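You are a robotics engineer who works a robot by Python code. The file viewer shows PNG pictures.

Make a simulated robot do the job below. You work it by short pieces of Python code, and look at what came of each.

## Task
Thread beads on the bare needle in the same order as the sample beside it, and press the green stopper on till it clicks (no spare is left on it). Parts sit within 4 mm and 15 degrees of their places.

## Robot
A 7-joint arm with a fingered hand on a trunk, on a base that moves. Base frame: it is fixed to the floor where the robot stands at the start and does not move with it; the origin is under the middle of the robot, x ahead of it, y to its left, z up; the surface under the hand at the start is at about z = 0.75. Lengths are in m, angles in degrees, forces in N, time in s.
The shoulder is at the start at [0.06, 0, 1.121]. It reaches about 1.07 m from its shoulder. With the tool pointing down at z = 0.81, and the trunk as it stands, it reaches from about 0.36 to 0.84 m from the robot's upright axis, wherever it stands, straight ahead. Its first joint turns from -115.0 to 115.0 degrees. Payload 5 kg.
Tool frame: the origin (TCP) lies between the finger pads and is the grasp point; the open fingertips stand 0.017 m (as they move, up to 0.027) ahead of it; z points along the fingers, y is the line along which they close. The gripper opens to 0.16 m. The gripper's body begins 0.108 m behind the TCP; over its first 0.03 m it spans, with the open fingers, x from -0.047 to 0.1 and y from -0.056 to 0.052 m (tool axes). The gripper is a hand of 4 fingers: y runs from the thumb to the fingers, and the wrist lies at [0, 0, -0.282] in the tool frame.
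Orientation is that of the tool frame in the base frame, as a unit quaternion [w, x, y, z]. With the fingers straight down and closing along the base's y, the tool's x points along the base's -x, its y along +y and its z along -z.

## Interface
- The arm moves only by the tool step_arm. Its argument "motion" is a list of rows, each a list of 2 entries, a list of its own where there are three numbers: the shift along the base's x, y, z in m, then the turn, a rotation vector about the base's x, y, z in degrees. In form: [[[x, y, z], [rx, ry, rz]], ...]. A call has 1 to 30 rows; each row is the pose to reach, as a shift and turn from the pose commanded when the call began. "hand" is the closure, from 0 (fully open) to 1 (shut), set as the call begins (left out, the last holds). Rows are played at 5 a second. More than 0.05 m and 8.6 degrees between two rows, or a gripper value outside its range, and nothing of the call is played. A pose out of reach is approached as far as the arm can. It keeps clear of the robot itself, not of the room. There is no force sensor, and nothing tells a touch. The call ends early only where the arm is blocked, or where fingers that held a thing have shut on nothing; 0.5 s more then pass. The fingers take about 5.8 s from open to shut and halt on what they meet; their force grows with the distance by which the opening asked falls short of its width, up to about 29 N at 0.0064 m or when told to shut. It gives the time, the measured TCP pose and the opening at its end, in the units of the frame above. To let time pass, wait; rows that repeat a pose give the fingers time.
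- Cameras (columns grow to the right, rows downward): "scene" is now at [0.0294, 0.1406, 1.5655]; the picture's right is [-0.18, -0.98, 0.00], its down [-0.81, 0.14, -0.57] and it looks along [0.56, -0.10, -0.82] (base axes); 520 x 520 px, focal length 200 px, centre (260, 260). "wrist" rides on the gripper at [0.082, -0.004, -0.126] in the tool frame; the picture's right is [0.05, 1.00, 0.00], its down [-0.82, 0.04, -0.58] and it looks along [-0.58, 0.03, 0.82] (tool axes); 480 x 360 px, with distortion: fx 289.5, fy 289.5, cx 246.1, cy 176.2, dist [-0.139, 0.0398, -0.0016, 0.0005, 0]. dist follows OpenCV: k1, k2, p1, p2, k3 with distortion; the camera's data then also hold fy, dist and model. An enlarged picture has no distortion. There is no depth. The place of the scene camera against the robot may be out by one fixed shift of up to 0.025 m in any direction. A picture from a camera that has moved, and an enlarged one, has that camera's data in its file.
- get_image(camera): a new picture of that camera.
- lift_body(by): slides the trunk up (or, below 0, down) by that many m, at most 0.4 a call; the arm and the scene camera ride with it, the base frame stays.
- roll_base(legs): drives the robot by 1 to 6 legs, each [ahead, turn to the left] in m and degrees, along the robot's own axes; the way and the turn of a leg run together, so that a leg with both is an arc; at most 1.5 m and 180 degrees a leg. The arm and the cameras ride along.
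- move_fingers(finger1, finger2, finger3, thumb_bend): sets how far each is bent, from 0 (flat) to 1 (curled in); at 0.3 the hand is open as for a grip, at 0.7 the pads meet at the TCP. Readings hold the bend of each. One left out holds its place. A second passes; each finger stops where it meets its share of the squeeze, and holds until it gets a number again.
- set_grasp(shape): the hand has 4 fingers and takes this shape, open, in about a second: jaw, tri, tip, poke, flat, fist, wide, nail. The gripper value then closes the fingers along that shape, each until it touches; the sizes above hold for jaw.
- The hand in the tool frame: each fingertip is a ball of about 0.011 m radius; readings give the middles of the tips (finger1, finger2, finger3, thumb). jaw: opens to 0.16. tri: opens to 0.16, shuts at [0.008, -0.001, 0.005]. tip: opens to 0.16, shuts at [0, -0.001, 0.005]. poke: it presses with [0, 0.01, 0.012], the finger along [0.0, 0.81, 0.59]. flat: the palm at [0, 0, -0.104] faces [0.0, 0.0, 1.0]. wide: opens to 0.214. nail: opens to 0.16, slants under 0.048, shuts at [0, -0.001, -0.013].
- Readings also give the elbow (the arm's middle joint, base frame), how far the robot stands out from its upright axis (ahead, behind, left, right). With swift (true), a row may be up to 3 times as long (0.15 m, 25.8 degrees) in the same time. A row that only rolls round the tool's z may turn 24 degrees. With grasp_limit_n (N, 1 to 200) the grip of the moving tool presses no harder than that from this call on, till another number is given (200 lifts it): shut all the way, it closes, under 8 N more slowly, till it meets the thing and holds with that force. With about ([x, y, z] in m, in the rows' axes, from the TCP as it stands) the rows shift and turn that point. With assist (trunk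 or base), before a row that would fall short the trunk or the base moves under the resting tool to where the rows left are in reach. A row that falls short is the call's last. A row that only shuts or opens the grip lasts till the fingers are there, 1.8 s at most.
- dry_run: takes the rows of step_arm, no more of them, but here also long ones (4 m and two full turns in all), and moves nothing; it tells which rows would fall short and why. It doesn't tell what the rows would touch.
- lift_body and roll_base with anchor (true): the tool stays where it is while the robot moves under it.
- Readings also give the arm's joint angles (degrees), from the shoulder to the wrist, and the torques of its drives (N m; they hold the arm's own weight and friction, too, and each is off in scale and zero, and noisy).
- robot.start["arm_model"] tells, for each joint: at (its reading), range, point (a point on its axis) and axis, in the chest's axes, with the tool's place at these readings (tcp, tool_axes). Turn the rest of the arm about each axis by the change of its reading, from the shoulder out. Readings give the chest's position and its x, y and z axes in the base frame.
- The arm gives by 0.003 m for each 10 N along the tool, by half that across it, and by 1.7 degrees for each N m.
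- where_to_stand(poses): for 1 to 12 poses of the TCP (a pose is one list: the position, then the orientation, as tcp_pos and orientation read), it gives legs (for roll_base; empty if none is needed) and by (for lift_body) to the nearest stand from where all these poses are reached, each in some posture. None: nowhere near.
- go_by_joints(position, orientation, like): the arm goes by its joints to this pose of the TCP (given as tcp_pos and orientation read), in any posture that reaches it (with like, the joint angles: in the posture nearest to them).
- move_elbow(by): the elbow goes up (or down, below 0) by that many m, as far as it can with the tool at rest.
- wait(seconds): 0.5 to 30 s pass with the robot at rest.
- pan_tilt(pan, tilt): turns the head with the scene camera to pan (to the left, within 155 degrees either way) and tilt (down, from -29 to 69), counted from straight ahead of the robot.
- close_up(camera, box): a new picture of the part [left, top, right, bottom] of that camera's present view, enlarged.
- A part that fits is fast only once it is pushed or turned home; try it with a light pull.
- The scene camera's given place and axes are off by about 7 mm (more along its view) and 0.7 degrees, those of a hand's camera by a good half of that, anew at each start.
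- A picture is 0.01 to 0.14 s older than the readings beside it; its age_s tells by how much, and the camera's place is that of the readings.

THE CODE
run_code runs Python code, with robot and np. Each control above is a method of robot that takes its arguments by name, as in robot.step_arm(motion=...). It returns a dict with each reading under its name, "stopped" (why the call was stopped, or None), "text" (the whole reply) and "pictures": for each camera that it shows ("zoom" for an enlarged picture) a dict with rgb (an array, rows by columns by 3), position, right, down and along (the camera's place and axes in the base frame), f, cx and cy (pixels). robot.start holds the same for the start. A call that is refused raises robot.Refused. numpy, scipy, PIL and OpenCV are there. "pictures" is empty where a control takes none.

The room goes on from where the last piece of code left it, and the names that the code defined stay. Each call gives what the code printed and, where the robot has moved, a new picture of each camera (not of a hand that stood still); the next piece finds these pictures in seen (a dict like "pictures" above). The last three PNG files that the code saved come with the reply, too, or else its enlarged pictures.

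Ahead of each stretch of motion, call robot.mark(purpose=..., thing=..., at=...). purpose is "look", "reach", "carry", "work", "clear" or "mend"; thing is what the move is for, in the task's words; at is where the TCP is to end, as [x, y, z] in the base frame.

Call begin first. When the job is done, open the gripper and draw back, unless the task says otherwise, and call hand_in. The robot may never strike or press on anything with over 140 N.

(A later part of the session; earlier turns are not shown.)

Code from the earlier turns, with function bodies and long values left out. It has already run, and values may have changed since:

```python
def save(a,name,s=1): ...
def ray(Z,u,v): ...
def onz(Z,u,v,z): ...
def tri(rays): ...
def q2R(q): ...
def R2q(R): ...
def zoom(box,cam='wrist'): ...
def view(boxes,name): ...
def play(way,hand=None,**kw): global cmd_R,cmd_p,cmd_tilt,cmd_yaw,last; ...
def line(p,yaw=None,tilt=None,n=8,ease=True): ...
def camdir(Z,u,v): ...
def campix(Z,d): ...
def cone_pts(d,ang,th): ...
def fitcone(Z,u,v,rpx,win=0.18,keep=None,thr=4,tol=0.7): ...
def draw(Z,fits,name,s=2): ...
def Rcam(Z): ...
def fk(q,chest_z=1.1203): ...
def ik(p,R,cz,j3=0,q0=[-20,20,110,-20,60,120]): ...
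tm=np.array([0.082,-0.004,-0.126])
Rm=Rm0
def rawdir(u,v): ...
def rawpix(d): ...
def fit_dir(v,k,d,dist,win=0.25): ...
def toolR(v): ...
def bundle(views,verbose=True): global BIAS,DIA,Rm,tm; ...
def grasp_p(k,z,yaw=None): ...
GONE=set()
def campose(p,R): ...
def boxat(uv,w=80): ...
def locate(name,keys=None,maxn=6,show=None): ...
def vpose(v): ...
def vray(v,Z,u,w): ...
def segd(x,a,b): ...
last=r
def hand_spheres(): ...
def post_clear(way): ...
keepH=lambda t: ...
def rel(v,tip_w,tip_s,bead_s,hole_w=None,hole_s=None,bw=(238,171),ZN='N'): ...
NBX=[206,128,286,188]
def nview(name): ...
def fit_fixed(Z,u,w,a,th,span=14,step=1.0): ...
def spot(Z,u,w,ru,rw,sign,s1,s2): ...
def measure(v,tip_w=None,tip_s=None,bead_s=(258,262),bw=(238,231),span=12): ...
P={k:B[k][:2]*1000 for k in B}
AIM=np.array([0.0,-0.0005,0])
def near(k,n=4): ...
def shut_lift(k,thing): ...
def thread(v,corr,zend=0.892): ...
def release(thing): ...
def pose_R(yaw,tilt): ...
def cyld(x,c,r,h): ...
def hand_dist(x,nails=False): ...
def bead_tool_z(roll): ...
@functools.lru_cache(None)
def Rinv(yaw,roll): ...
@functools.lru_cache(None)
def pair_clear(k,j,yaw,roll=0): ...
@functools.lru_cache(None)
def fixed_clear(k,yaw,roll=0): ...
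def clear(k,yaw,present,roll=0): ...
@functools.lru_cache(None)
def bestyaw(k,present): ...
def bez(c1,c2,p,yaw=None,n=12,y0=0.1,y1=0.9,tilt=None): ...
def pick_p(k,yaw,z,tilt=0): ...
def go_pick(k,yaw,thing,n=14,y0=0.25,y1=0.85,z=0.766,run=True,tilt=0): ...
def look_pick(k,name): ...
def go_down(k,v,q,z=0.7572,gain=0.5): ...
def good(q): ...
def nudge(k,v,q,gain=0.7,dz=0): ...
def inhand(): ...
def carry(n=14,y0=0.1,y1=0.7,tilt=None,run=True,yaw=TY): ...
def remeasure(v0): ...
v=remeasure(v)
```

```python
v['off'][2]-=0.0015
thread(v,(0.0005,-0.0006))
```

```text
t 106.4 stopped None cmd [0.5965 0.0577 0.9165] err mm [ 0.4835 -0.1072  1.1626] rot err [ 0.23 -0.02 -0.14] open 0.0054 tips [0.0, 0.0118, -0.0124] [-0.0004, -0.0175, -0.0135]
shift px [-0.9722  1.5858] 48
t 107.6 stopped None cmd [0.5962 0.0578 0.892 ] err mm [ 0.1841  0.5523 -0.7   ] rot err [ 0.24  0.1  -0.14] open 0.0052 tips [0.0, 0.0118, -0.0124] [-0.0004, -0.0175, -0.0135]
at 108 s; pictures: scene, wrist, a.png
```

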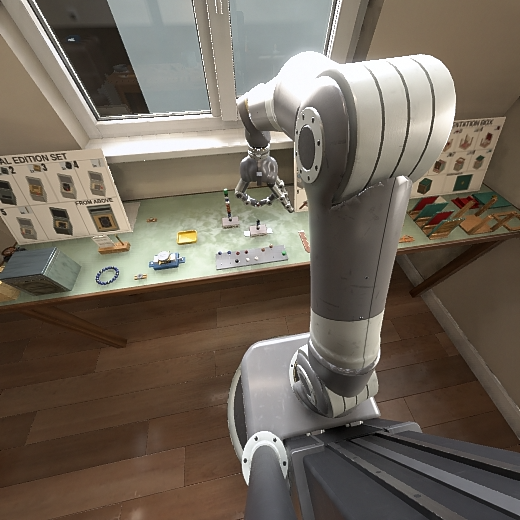

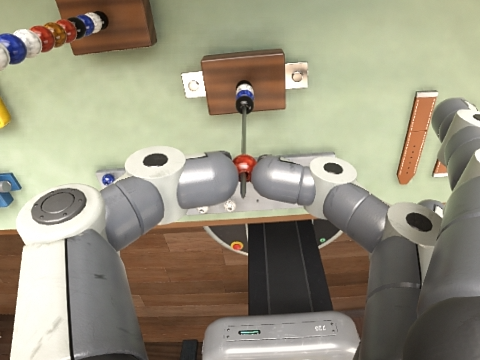

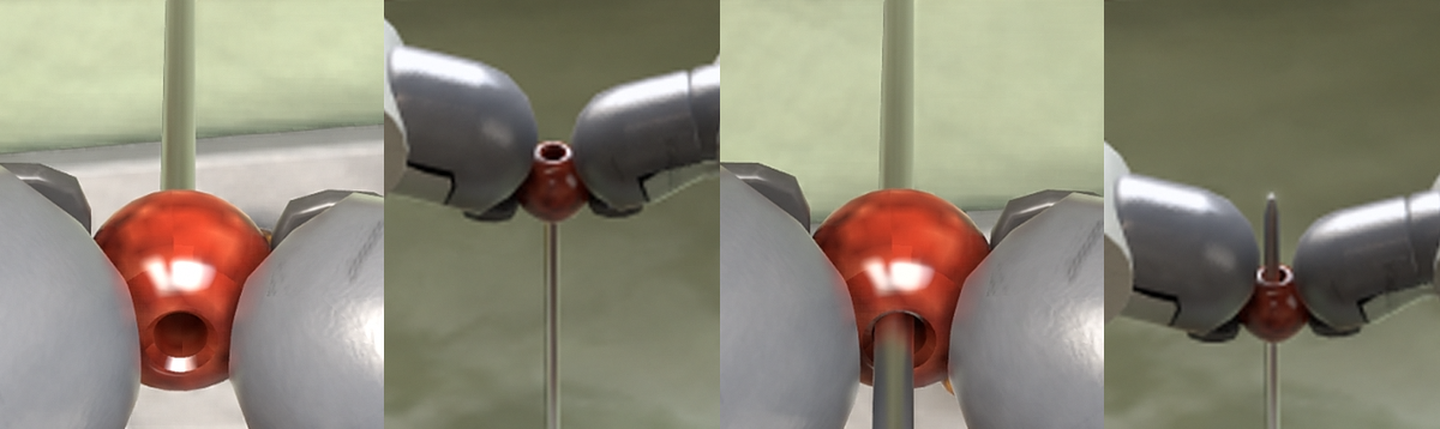

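```python
release('red bead')
def present(): return (set(P)-GONE)|{'k3'}
print([(y,round(float(clear('a1',y,present())),1)) for y in range(-248,-215,3)])
r=go_pick('a1',-236,'amber bead',n=13,y0=0.1,y1=0.6)
v,q=look_pick('a1','a1 hover')
if np.abs(q[:2]-AIM[:2]).max()<0.0025: v,q=go_down('a1',v,q)
```

```text
t 109.1 stopped None cmd [0.5962 0.0578 0.892 ] err mm [ 0.1841  0.6523 -0.2   ] rot err [ 0.23 -0.02 -0.14] open 0.0186 tips [-0.0005, 0.0203, -0.0109] [0.0002, -0.0222, -0.0143]
[(-248, 6.5), (-245, 7.0), (-242, 8.0), (-239, 9.2), (-236, 6.6), (-233, 3.2), (-230, 0.1), (-227, -2.4), (-224, -4.1), (-221, -4.8), (-218, -4.2)]
clear [0, 4, 11, 23, 29, 35, 34, 32, 27, 25, 25, 25, 25] 55
t 112.1 stopped None cmd [0.4938 0.0577 0.766 ] err mm [ 0.1857  0.2136 -1.    ] rot err [0.   0.   0.05] open 0.0186 tips [-0.0005, 0.0203, -0.0109] [0.0002, -0.0222, -0.0143]
locate {'a1': 80, 'a2': 93, 'w2': 102, 'w1': 87} cost 6.3 tcp [0.4946 0.0578 0.7655] vs read [ 0.5798 -0.1198  0.5051] vs cmd [ 0.7655  0.0938 -0.4949]
bead in tool mm [-0.365   0.1919  0.3574] [0.72, -18.87, -1.89, -9.52, 0.24, -0.17, -0.17] [-17.7, 13.3, -11.2, 120.3, -11.0, 54.6, 135.9]
t 112.8 stopped None cmd [0.4934 0.0576 0.7572] err mm [ 0.9745 -0.2435  0.6   ] rot err [0.   0.   0.05] open 0.0186 tips [-0.0005, 0.0203, -0.0109] [0.0002, -0.0222, -0.0143]
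locate {'a1': 79, 'a2': 89, 'w2': 96, 'w1': 86} cost 5.7 tcp [0.4938 0.057  0.7576] vs read [-0.6346 -0.3715 -0.2148] vs cmd [ 0.3399 -0.615   0.3852]
bead in tool mm [-0.5433 -0.91   -7.5613] [0.32, -19.02, -1.84, -9.2, 0.18, -0.15, -0.16] [-17.6, 14.0, -11.2, 120.8, -10.3, 53.2, 136.0]
at 113 s; pictures: scene, wrist, a.png
```

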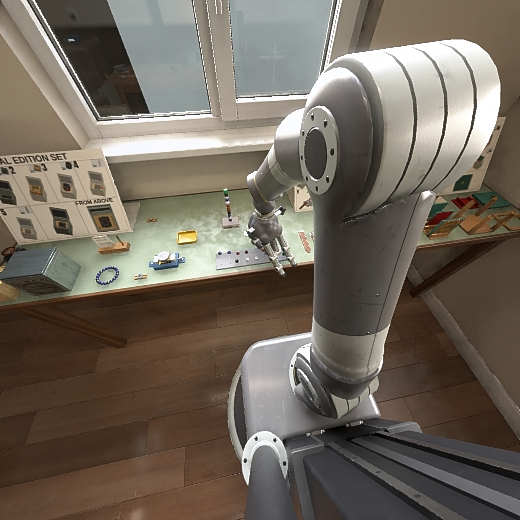

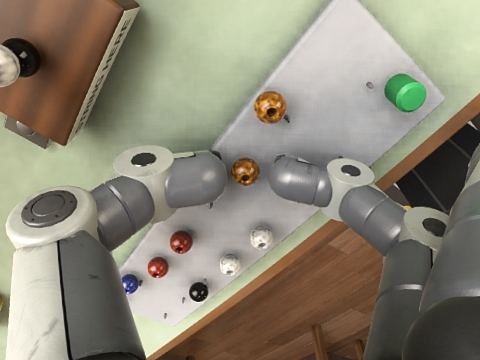

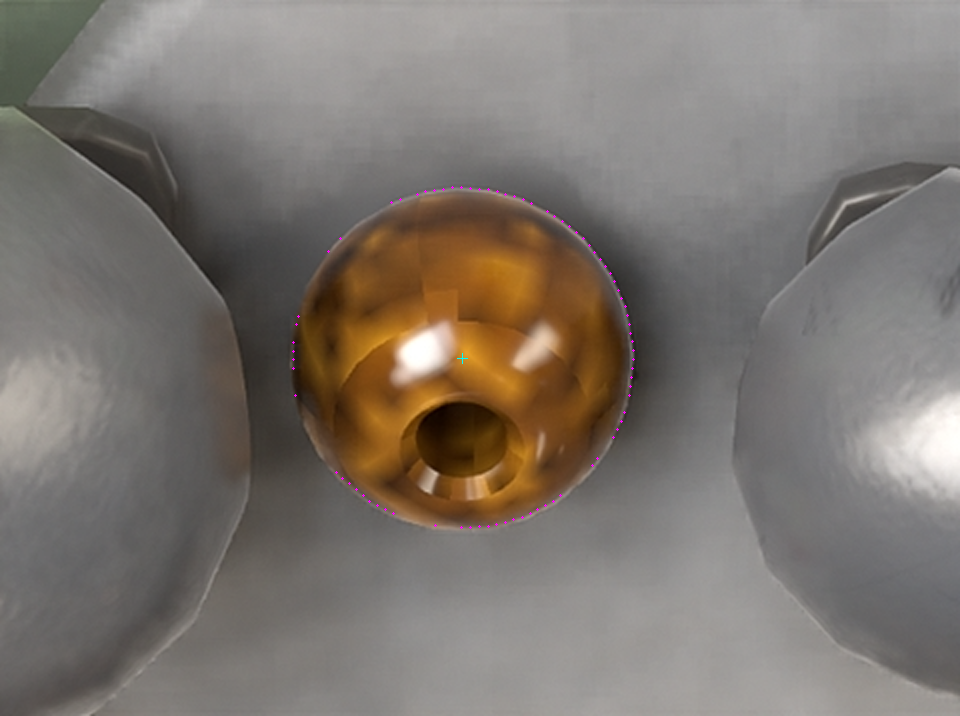

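```python
vg=v; vg['G']=zoom([360,60,445,124]); save(vg['G']['rgb'],'g.png',2)
shut_lift('a1','amber bead')
```

```text
t 114.1 stopped None cmd [0.4934 0.0576 0.7572] err mm [ 0.2745 -2.6435  1.5   ] rot err [0.   0.   0.05] open 0.0069 tips [-0.0004, 0.0124, -0.0119] [0.0002, -0.0172, -0.0144]
t 115.0 stopped None cmd [0.4934 0.0576 0.7672] err mm [ 0.4745 -0.9435 -1.4   ] rot err [0.   0.   0.05] open 0.0058 tips [-0.0004, 0.0124, -0.0119] [0.0002, -0.0172, -0.0144]
[222.989  230.4632]
[234.192  245.4646]
[[0.0306, 0.1039, 0.0], [-0.0004, 0.0124, -0.0119], [-0.0302, 0.1109, -0.0034], [0.0002, -0.0172, -0.0144]]
at 115 s; pictures: scene, wrist, g.png, a.png
```

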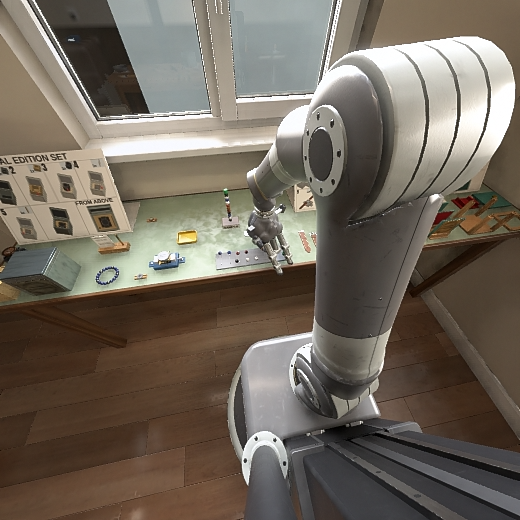

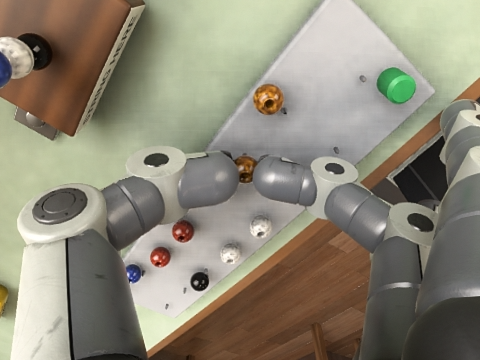

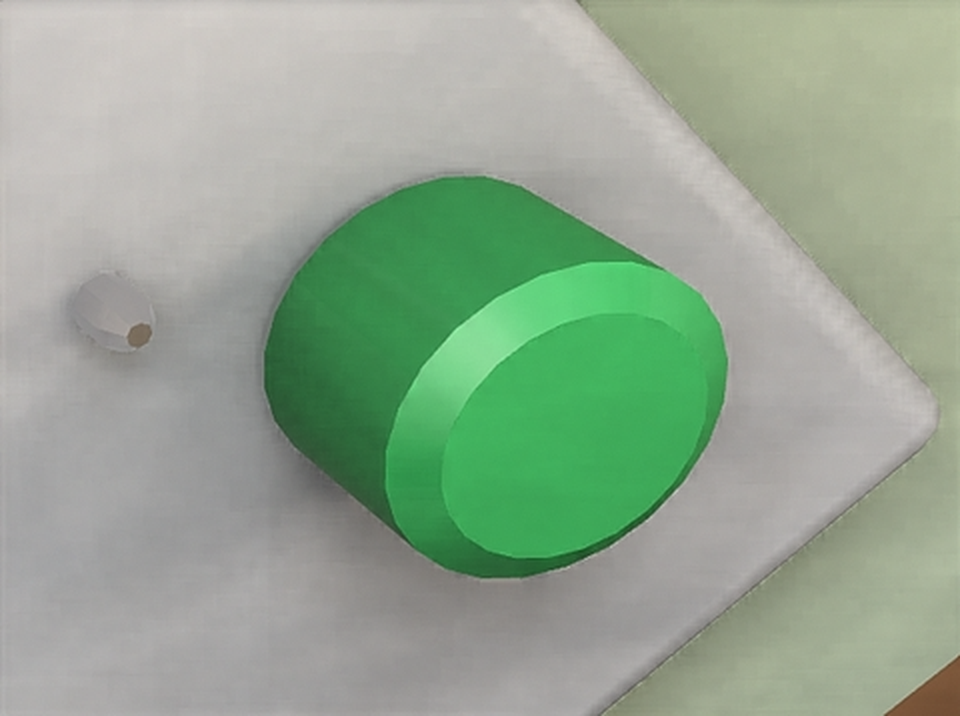

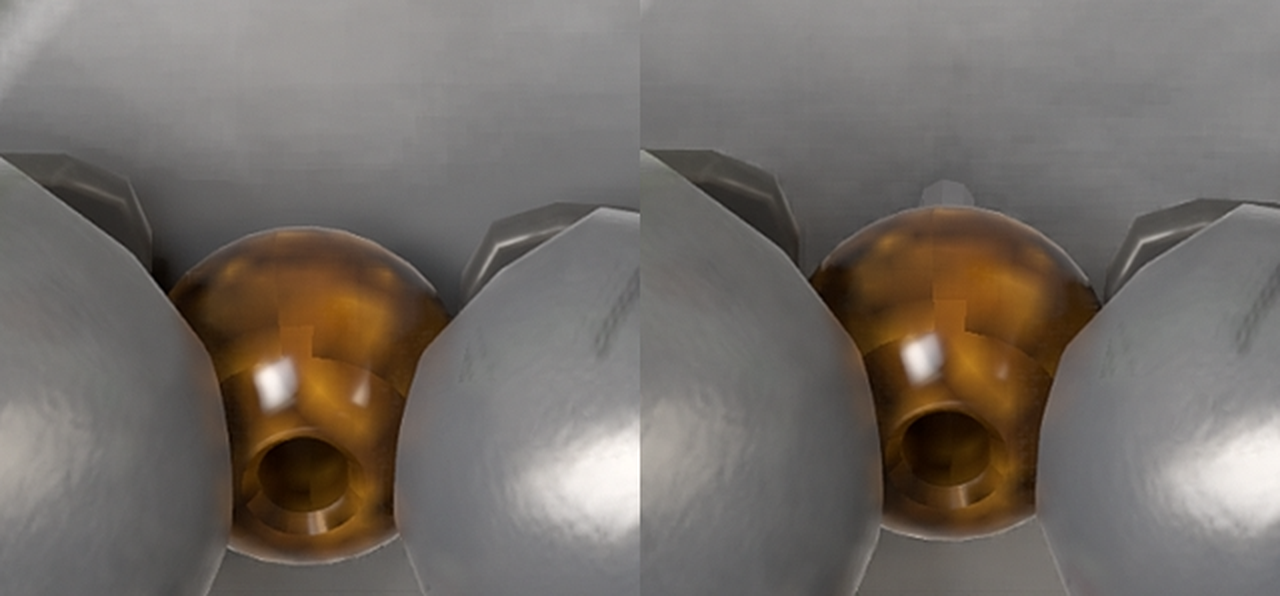

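```python
def inhand():
    Z=zoom(NBX); os_=[]
    for u,w in ((233,230),(233,240),(233,250)):
        try: os_.append(fitcone(Z,u,w,84.5,win=0.15,keep=keepH,thr=2))
        except Exception: pass
    o=max([o for o in os_ if 82<o['a']*Z['f']<87],key=lambda o:o['n']); d=Rm.apply(o['d']); return tm+d*(-0.005-tm[2])/d[2],o
v=carry(n=14,y0=0.3,y1=0.75)
```

```text
in hand [-0.9737 -1.0782 -5.    ]
clear [26, 25, 25, 31, 35, 39, 40, 42, 45, 45, 40, 29, 19, 14] 61
t 118.2 stopped None cmd [0.5966 0.0586 0.932 ] err mm [ 0.5015 -0.0348 -0.1   ] rot err [-0.11  0.01 -0.02] open 0.0058 tips [-0.0004, 0.0124, -0.0119] [0.0002, -0.0172, -0.0144]
n 47 43 r px 83.4 bead-tip mm [-0.6146 -0.2053 16.6467] miss 0.21 in hand [-1.3661 -1.0518 -4.585 ] uv [234.2313 246.6116] [259.4 262.6] tips [231.4404 138.5376] [259.5285 325.743 ]
at 118 s; pictures: scene, wrist, m.png
```

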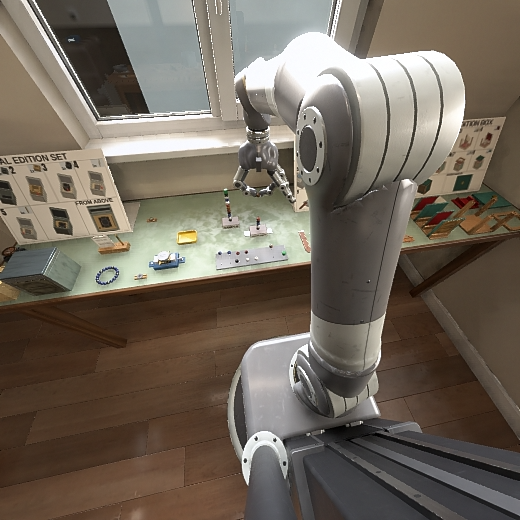

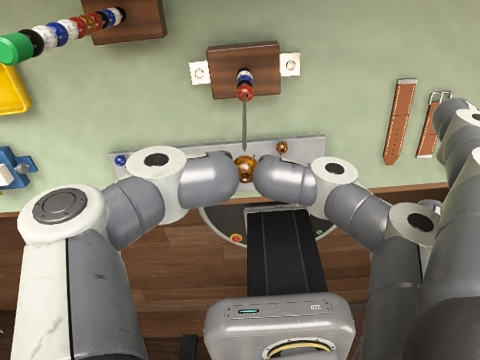

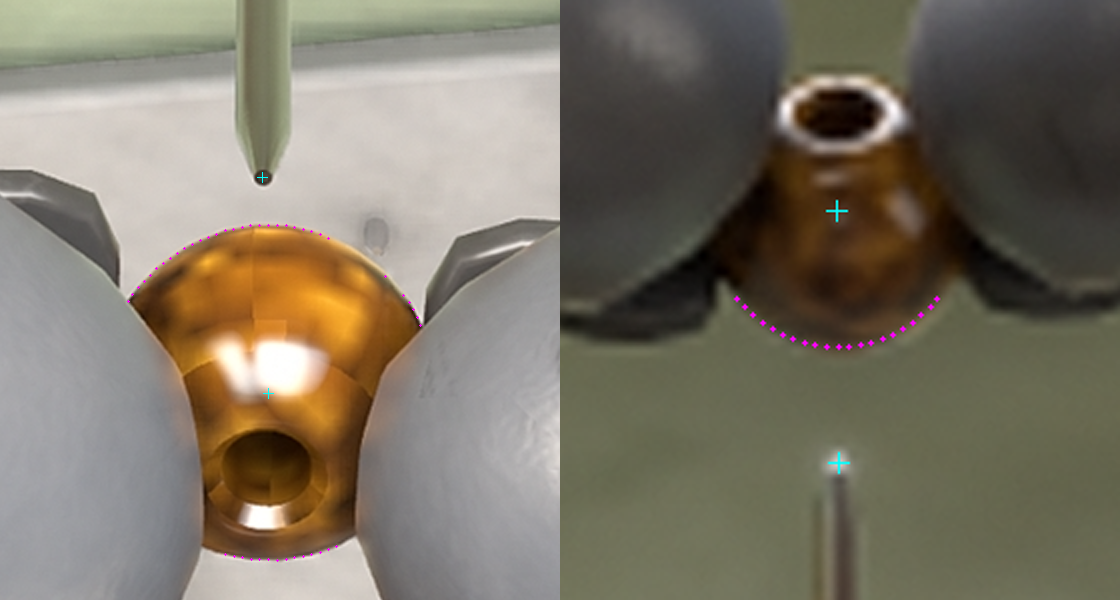

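```python
thread(v,(0.0006,0.0002))
pres=present()
for k in ('r1','r2'):
    for roll in (0,5): print(k,roll,[(y,round(float(clear(k,y,pres,roll)),1)) for y in range(-260,-99,3) if clear(k,y,pres,roll)>0.5])
```

```text
t 119.3 stopped None cmd [0.5972 0.0588 0.9179] err mm [-0.7985 -0.4348  0.0467] rot err [-0.24 -0.1  -0.02] open 0.0052 tips [0.0, 0.0126, -0.0109] [0.0008, -0.016, -0.0147]
shift px [ 5.9662 -1.5278] 47
t 120.6 stopped None cmd [0.5974 0.0582 0.892 ] err mm [ 0.182  -0.3015  1.    ] rot err [-0.24 -0.1  -0.02] open 0.0048 tips [-0.0003, 0.0122, -0.0105] [0.0008, -0.016, -0.0147]
r1 0 []
r1 5 [(-260, 0.6), (-257, 1.0), (-254, 1.7), (-251, 2.7), (-248, 3.0), (-245, 2.8), (-242, 3.1), (-239, 3.3), (-236, 3.1), (-233, 1.6)]
r2 0 []
r2 5 [(-248, 0.7), (-245, 1.1), (-242, 1.0)]
at 121 s; pictures: scene, wrist, a.png
```

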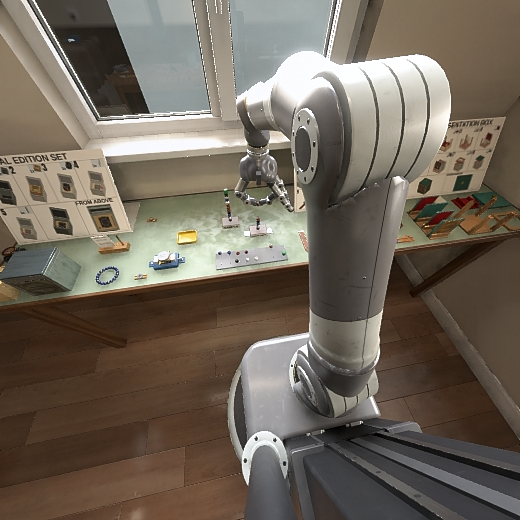

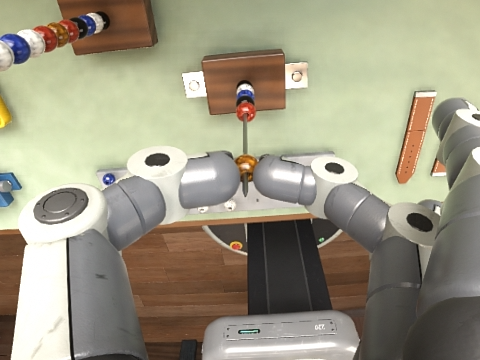

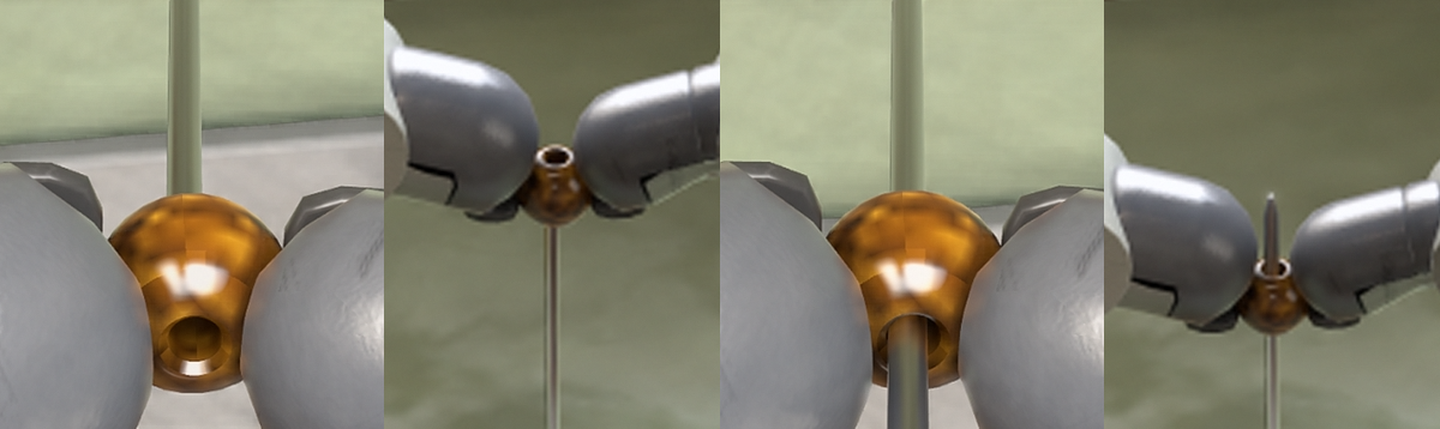

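```python
release('amber bead')
print(last['joint angles'])
for j3 in (0,-15): print(ik(pick_p('r1',-240,0.758,5j),pose_R(-240,5j),0.92,j3,q0=[-20,14,120,-12,55,150]))
r=go_pick('r1',-240,'red bead',n=14,y0=0.12,y1=0.7,tilt=5j,z=0.768)
v,q=look_pick('r1','r1 hover')
if np.abs(q[:2]-AIM[:2]).max()<0.002: v,q=go_down('r1',v,q,z=0.7578)
```

```text
t 122.1 stopped None cmd [0.5974 0.0582 0.892 ] err mm [ 0.182  -0.2015  0.7   ] rot err [-0.24 -0.1  -0.02] open 0.0197 tips [-0.0004, 0.0201, -0.0119] [0.0001, -0.022, -0.0133]
[-13.2, 18.4, -8.7, 92.3, -20.8, 82.4, 78.3]
(array([-20.,  19.,   0., 113., -18.,  62., 154.]), np.float64(0.0))
(array([-33.,  20., -15., 113., -12.,  62., 149.]), np.float64(0.0))
clear [1, 5, 15, 29, 45, 62, 53, 42, 31, 23, 19, 19, 20, 20] 54
t 125.4 stopped None cmd [0.493  0.1533 0.768 ] err mm [-0.8085 -0.3784  1.3   ] rot err [-0.18 -0.01 -0.21] open 0.0197 tips [-0.0003, 0.0216, -0.0118] [0.0001, -0.022, -0.0133]
locate {'r1': 77, 'r2': 100, 'w2': 113} cost 4.1 tcp [0.4919 0.1528 0.769 ] vs read [-0.2778 -0.1133 -0.3086] vs cmd [-1.0863 -0.4916  0.9914]
bead in tool mm [ 0.133  -1.6854  3.6319] [0.1, -21.27, -1.86, -9.49, 0.17, 0.0, -0.19] [-28.4, 18.5, -9.7, 112.4, -14.8, 63.7, 150.5]
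t 126.0 stopped None cmd [0.4936 0.1535 0.7578] err mm [-1.3538 -1.3147  0.5   ] rot err [-0.18 -0.01 -0.21] open 0.0201 tips [-0.0003, 0.0216, -0.0118] [0.0001, -0.022, -0.0133]
locate {'r1': 79, 'r2': 98, 'w2': 112} cost 2.3 tcp [0.4923 0.153  0.7586] vs read [0.0662 0.8253 0.3346] vs cmd [-1.2876 -0.4895  0.8346]
bead in tool mm [ 0.1574 -1.2635 -6.6522] [0.76, -21.19, -1.88, -9.05, 0.15, 0.01, -0.15] [-28.4, 19.4, -9.6, 112.8, -14.1, 62.0, 150.9]
at 126 s; pictures: scene, wrist, a.png
```

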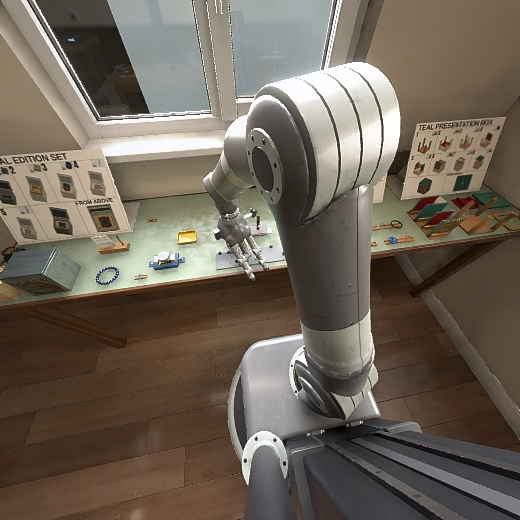

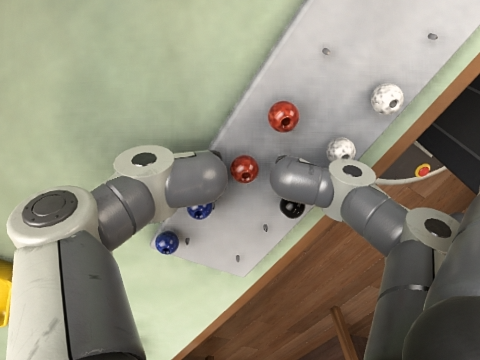

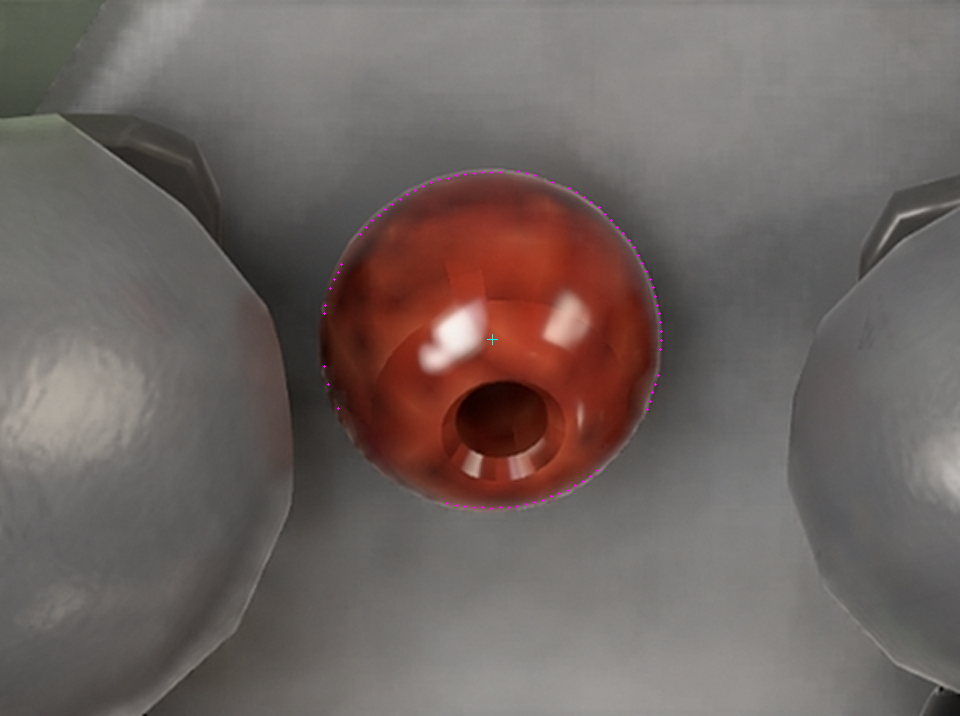

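```python
shut_lift('r1','red bead')
```

```text
t 127.3 stopped None cmd [0.4936 0.1535 0.7578] err mm [-0.6538 -1.2147  0.2   ] rot err [-0.18 -0.01 -0.21] open 0.0072 tips [-0.0002, 0.0128, -0.0113] [-0.0001, -0.0167, -0.0153]
t 128.1 stopped None cmd [0.4936 0.1535 0.7678] err mm [-0.8538  1.4853  1.5   ] rot err [-0.18 -0.01 -0.21] open 0.0067 tips [-0.0002, 0.0128, -0.0113] [0.0009, -0.0173, -0.0139]
[237.1884 234.7708]
[235.6124 228.3465]
[[0.0297, 0.0997, 0.0025], [-0.0002, 0.0128, -0.0113], [-0.0295, 0.1006, 0.002], [0.0009, -0.0173, -0.0139]]
at 128 s; pictures: scene, wrist, a.png
```

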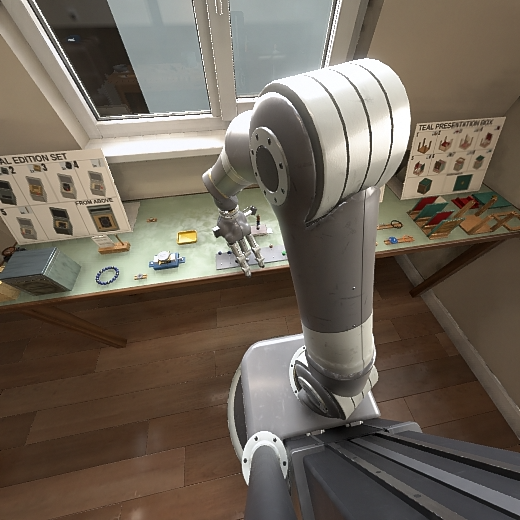

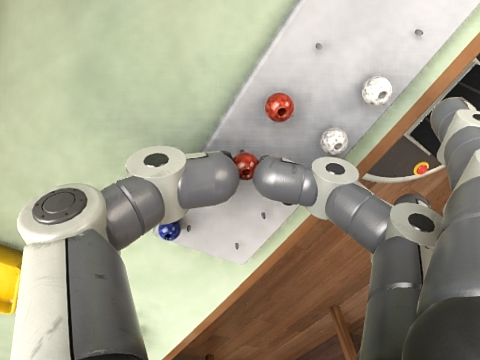

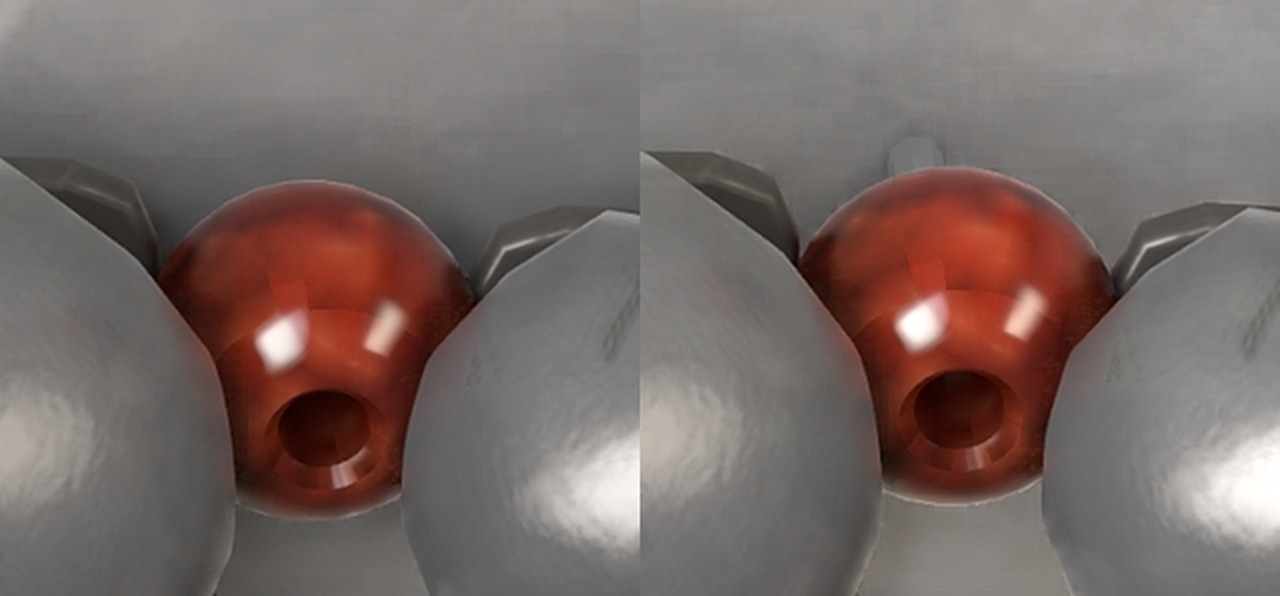

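```python
v=carry(n=14,y0=0.25,y1=0.8,tilt=2j)
```

```text
in hand [ 0.7395 -1.0426 -5.    ]
clear [20, 19, 23, 33, 51, 72, 83, 73, 60, 49, 40, 31, 20, 13] 61
t 131.3 stopped None cmd [0.5949 0.0587 0.932 ] err mm [ 2.2173 -0.7363  0.5606] rot err [-0.08 -0.13  0.2 ] open 0.0066 tips [-0.0002, 0.0128, -0.0113] [0.0009, -0.0173, -0.0139]
n 54 49 r px 84.3 bead-tip mm [ 1.4222 -0.1699 17.9412] miss 0.23 in hand [ 0.8468 -1.1162 -5.1221] uv [234.8009 228.0383] [258.2 251.6] tips [227.3044 132.9093] [259.9707 325.9746]
at 131 s; pictures: scene, wrist, m.png
```

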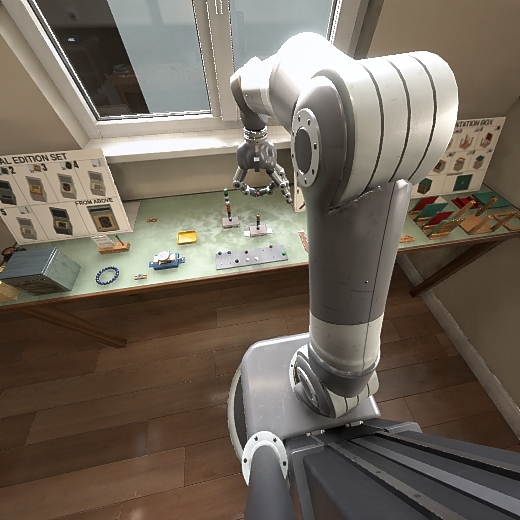

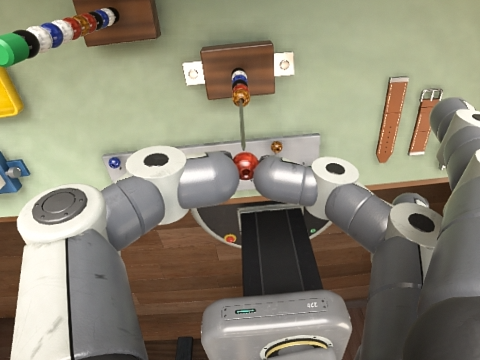

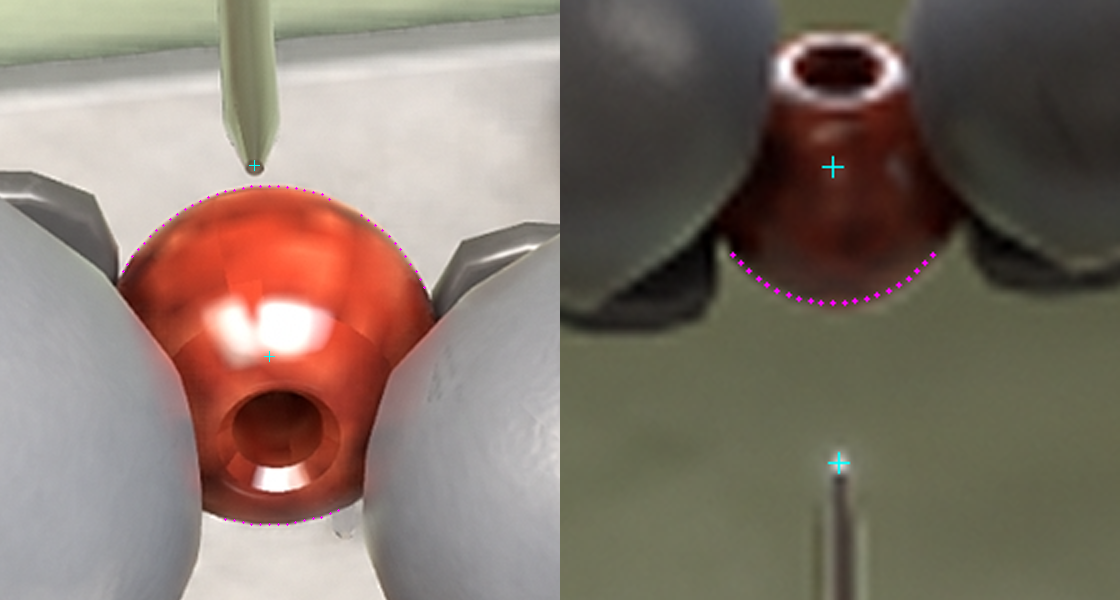

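```python
v['off'][2]-=0.0007
thread(v,(-0.0007,0.0),zend=0.895)
pres=present()
for k in ('w1','w2'):
    for roll in (0,): print(k,roll,[(y,round(float(clear(k,y,pres,roll)),1)) for y in range(-260,-99,3) if clear(k,y,pres,roll)>0.5])
```

```text
t 132.5 stopped None cmd [0.5942 0.0587 0.9173] err mm [ 0.2173  0.0637 -0.4982] rot err [ 0.04 -0.14 -0.03] open 0.0066 tips [-0.0002, 0.0128, -0.0113] [0.0009, -0.0173, -0.0139]
shift px [ 0.0046 -0.2452] 54
t 133.5 stopped None cmd [0.5942 0.0587 0.895 ] err mm [ 1.5688  0.0709 -0.8   ] rot err [ 0.04 -0.03 -0.03] open 0.0066 tips [-0.0002, 0.0128, -0.0113] [0.0009, -0.0173, -0.0139]
w1 0 [(-233, 1.2), (-230, 2.8), (-227, 4.3), (-224, 5.2), (-221, 4.1), (-218, 2.5), (-215, 0.8)]
w2 0 [(-260, 3.2), (-257, 1.3), (-143, 0.9), (-140, 2.0)]
at 134 s; pictures: scene, wrist, a.png
```

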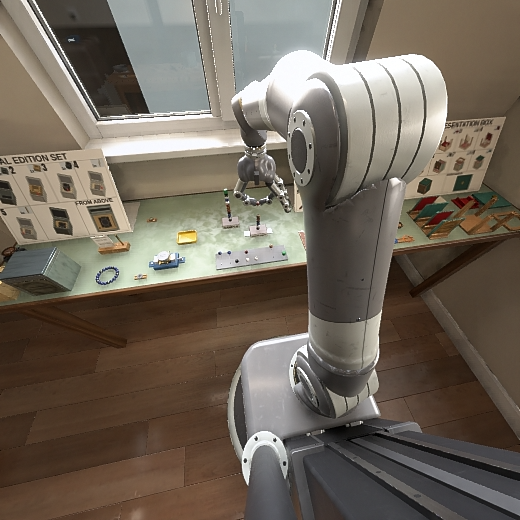

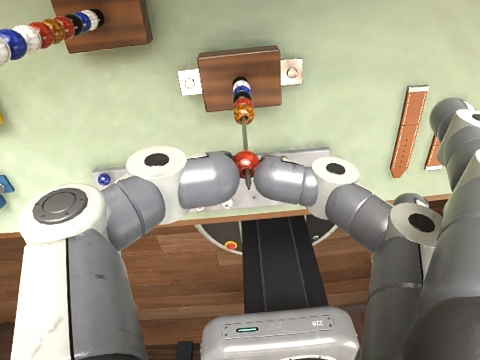

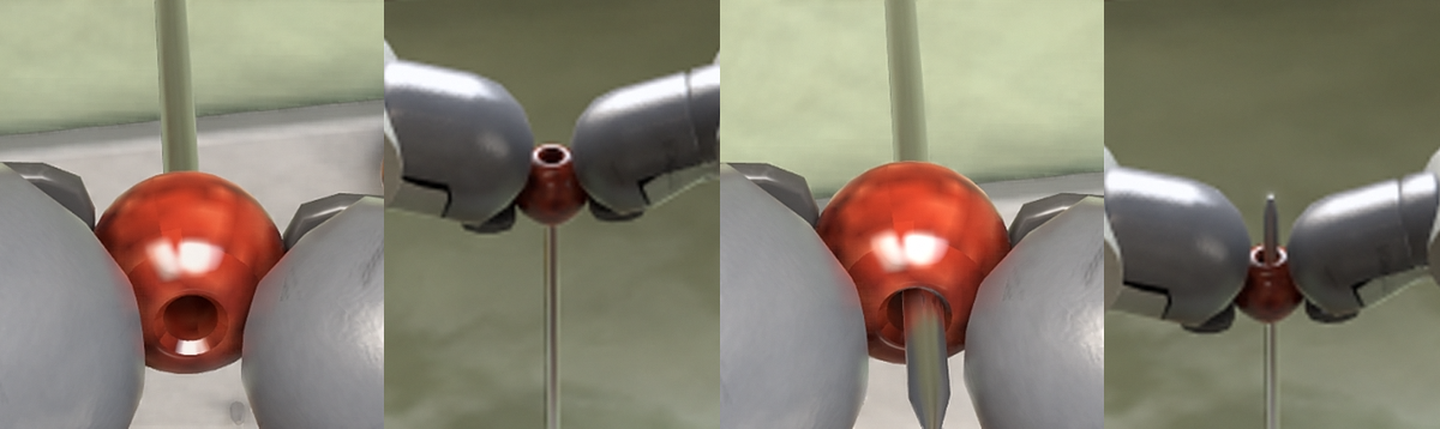

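```python
release('red bead')
r=go_pick('w1',-224,'white bead',n=14,y0=0.15,y1=0.7)
v,q=look_pick('w1','w1 hover')
if np.abs(q[:2]-AIM[:2]).max()<0.0025: v,q=go_down('w1',v,q)
```

```text
t 135.0 stopped None cmd [0.5942 0.0587 0.895 ] err mm [ 1.3688 -0.0291 -0.6   ] rot err [ 0.04 -0.14 -0.03] open 0.0192 tips [-0.0006, 0.0201, -0.0122] [-0.0001, -0.0219, -0.0132]
clear [2, 8, 19, 33, 51, 66, 57, 50, 44, 40, 38, 38, 38, 38] 55
t 138.2 stopped None cmd [0.4577 0.1214 0.766 ] err mm [-2.3396 -1.6458  0.2   ] rot err [-0.11  0.04 -0.31] open 0.0192 tips [-0.0006, 0.0201, -0.0122] [-0.0001, -0.0219, -0.0132]
locate {'w1': 111, 'w2': 118, 'r2': 95} cost 5.2 tcp [0.4558 0.121  0.766 ] vs read [ 0.3553  1.2346 -0.1612] vs cmd [-1.9843 -0.4112  0.0388]
bead in tool mm [ 1.1193 -2.1754  0.887 ] [0.34, -17.73, -1.41, -9.34, 0.18, -0.12, -0.17] [-24.6, 10.1, -8.2, 124.4, -12.1, 53.3, 135.2]
t 138.9 stopped None cmd [0.4587 0.1217 0.7572] err mm [-1.0248  1.6441  1.4   ] rot err [-0.11  0.04 -0.31] open 0.0192 tips [-0.0006, 0.0201, -0.0122] [-0.0001, -0.0219, -0.0132]
locate {'w1': 115, 'w2': 115, 'r2': 100} cost 5.6 tcp [0.458  0.1221 0.7582] vs read [ 0.3121 -1.1592 -0.4194] vs cmd [-0.7128  0.4848  0.9806]
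bead in tool mm [ 0.2741  0.2063 -6.9679] [0.72, -18.02, -1.52, -9.45, 0.18, -0.1, -0.19] [-24.6, 11.2, -8.1, 124.4, -11.5, 52.0, 135.4]
at 139 s; pictures: scene, wrist, a.png
```

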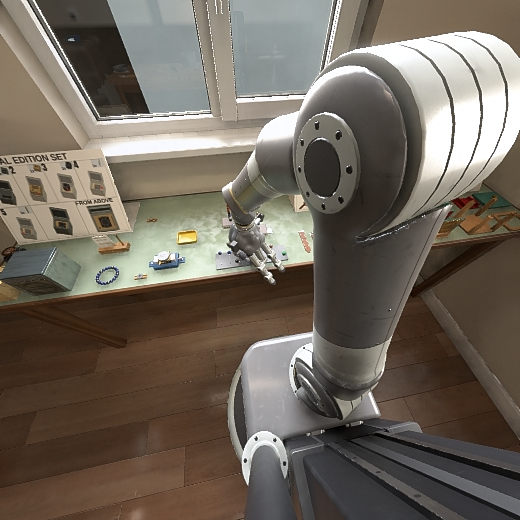

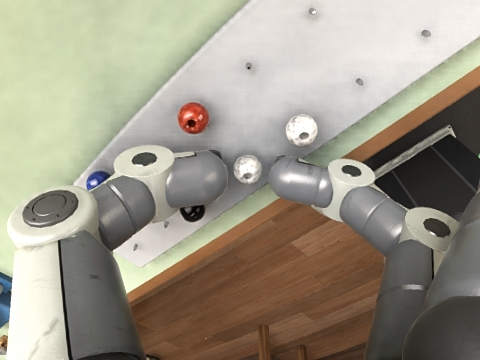

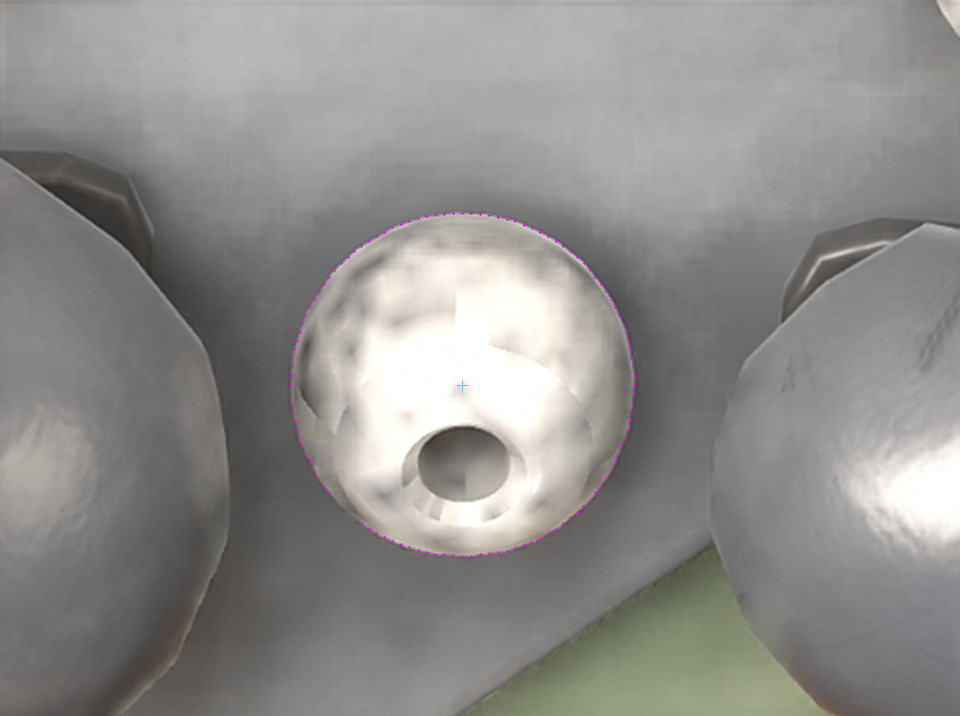

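```python
shut_lift('w1','white bead')
```

```text
t 140.2 stopped None cmd [0.4587 0.1217 0.7572] err mm [-0.4248  0.1441  1.4   ] rot err [-0.11  0.04 -0.31] open 0.0082 tips [-0.0001, 0.0127, -0.013] [0.0008, -0.0168, -0.0137]
t 141.0 stopped None cmd [0.4587 0.1217 0.7672] err mm [-0.8248  0.1441  1.4   ] rot err [-0.15 -0.06 -0.31] open 0.0063 tips [0.0, 0.0131, -0.012] [0.0005, -0.0162, -0.0141]
[239.7778 240.7531]
[241.0184 231.6445]
[[0.0305, 0.1029, 0.0009], [0.0, 0.0131, -0.012], [-0.0306, 0.1011, 0.0016], [0.0005, -0.0162, -0.0141]]
at 141 s; pictures: scene, wrist, a.png
```

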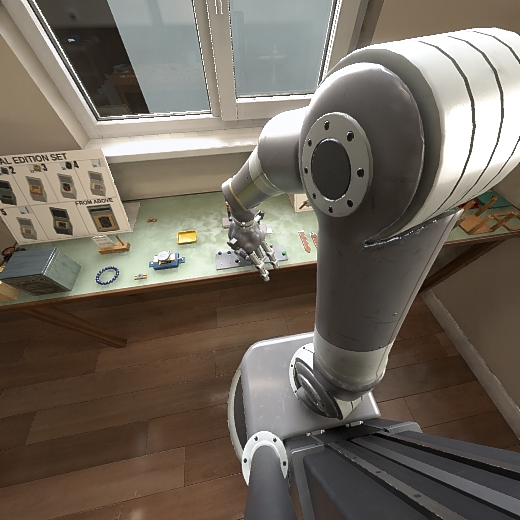

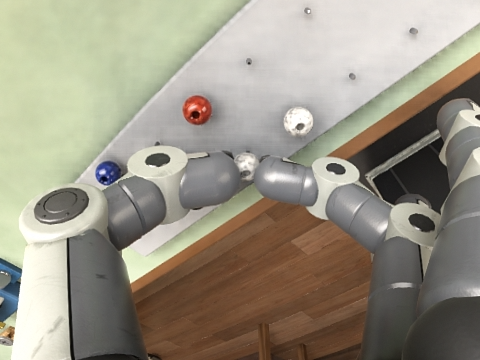

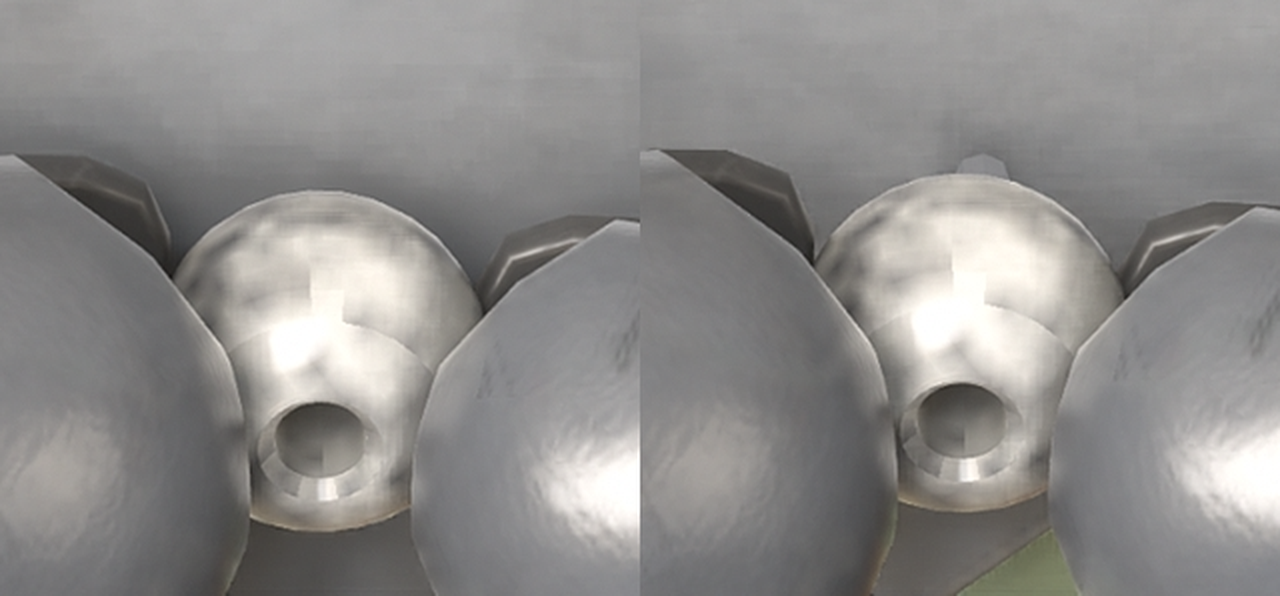

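```python
v=carry(n=14,y0=0.2,y1=0.75)
```

```text
in hand [ 0.436  -0.5816 -5.    ]
clear [37, 37, 39, 46, 59, 78, 96, 81, 66, 53, 42, 31, 20, 14] 62
t 144.3 stopped None cmd [0.5953 0.0593 0.932 ] err mm [0.2284 0.4771 1.6   ] rot err [-0.11  0.12  0.09] open 0.0057 tips [0.0, 0.0131, -0.012] [0.0005, -0.0162, -0.0141]
n 46 31 r px 84.2 bead-tip mm [ 0.0285 -0.0814 18.4293] miss 0.41 in hand [ 0.5521 -0.7402 -4.9395] uv [239.1593 229.9868] [257.4 254. ] tips [237.5122 119.1403] [259.6546 325.97  ]
at 144 s; pictures: scene, wrist, m.png
```

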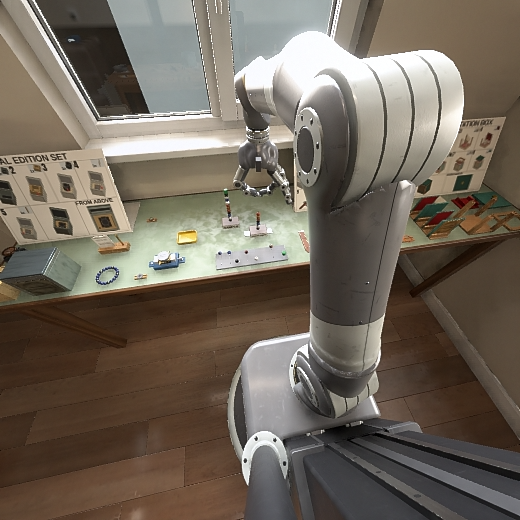

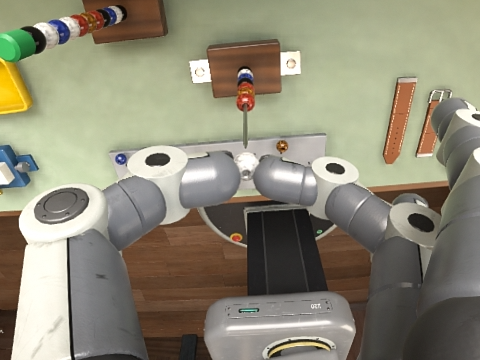

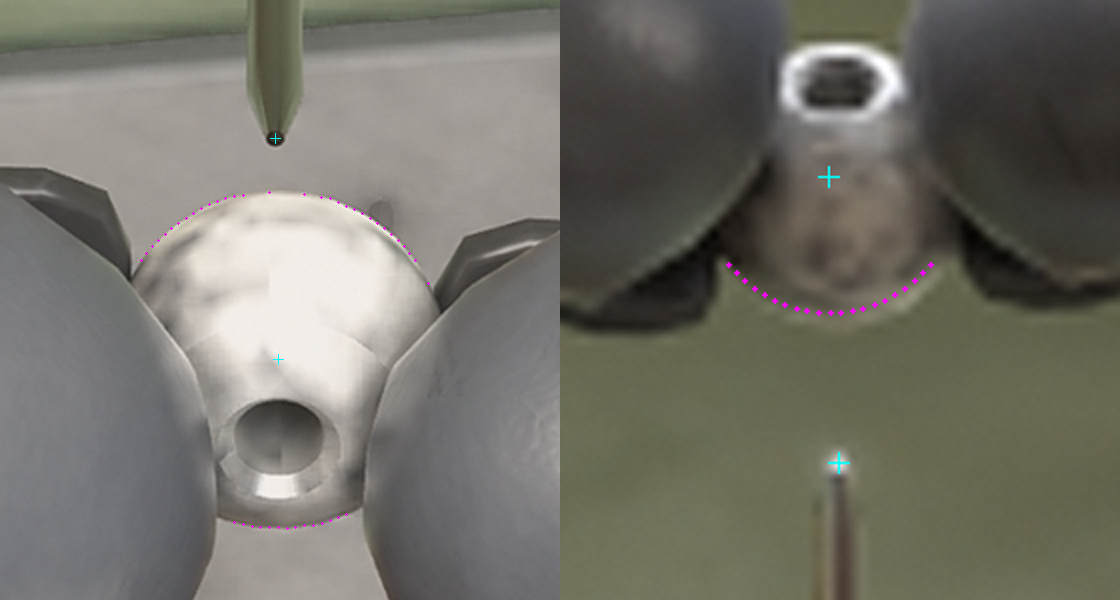

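```python
v['off'][2]-=0.001
thread(v,(0.0003,0.0),zend=0.897)
pres=present()
for k in ('bl1','bl2'):
    for roll in (0,): print(k,roll,[(y,round(float(clear(k,y,pres,roll)),1)) for y in range(-260,-99,3) if clear(k,y,pres,roll)>0.5])
```

```text
t 145.5 stopped None cmd [0.5956 0.0593 0.9171] err mm [0.1284 0.7771 1.3293] rot err [-0.11  0.12  0.09] open 0.0057 tips [0.0, 0.0131, -0.012] [0.0005, -0.0162, -0.0141]
shift px [-0.1332 -0.0461] 46
t 146.5 stopped None cmd [0.5956 0.0593 0.897 ] err mm [-1.1826 -0.4348  0.8   ] rot err [-0.11  0.12  0.09] open 0.0057 tips [0.0, 0.0131, -0.012] [0.0005, -0.0162, -0.0141]
bl1 0 [(-224, 1.0), (-221, 1.4), (-152, 1.4), (-149, 3.0), (-146, 4.5), (-143, 5.5), (-140, 2.6), (-137, 2.8), (-134, 4.0), (-125, 2.4), (-122, 1.7), (-119, 1.1), (-116, 0.5)]
bl2 0 []
at 147 s; pictures: scene, wrist, a.png
```

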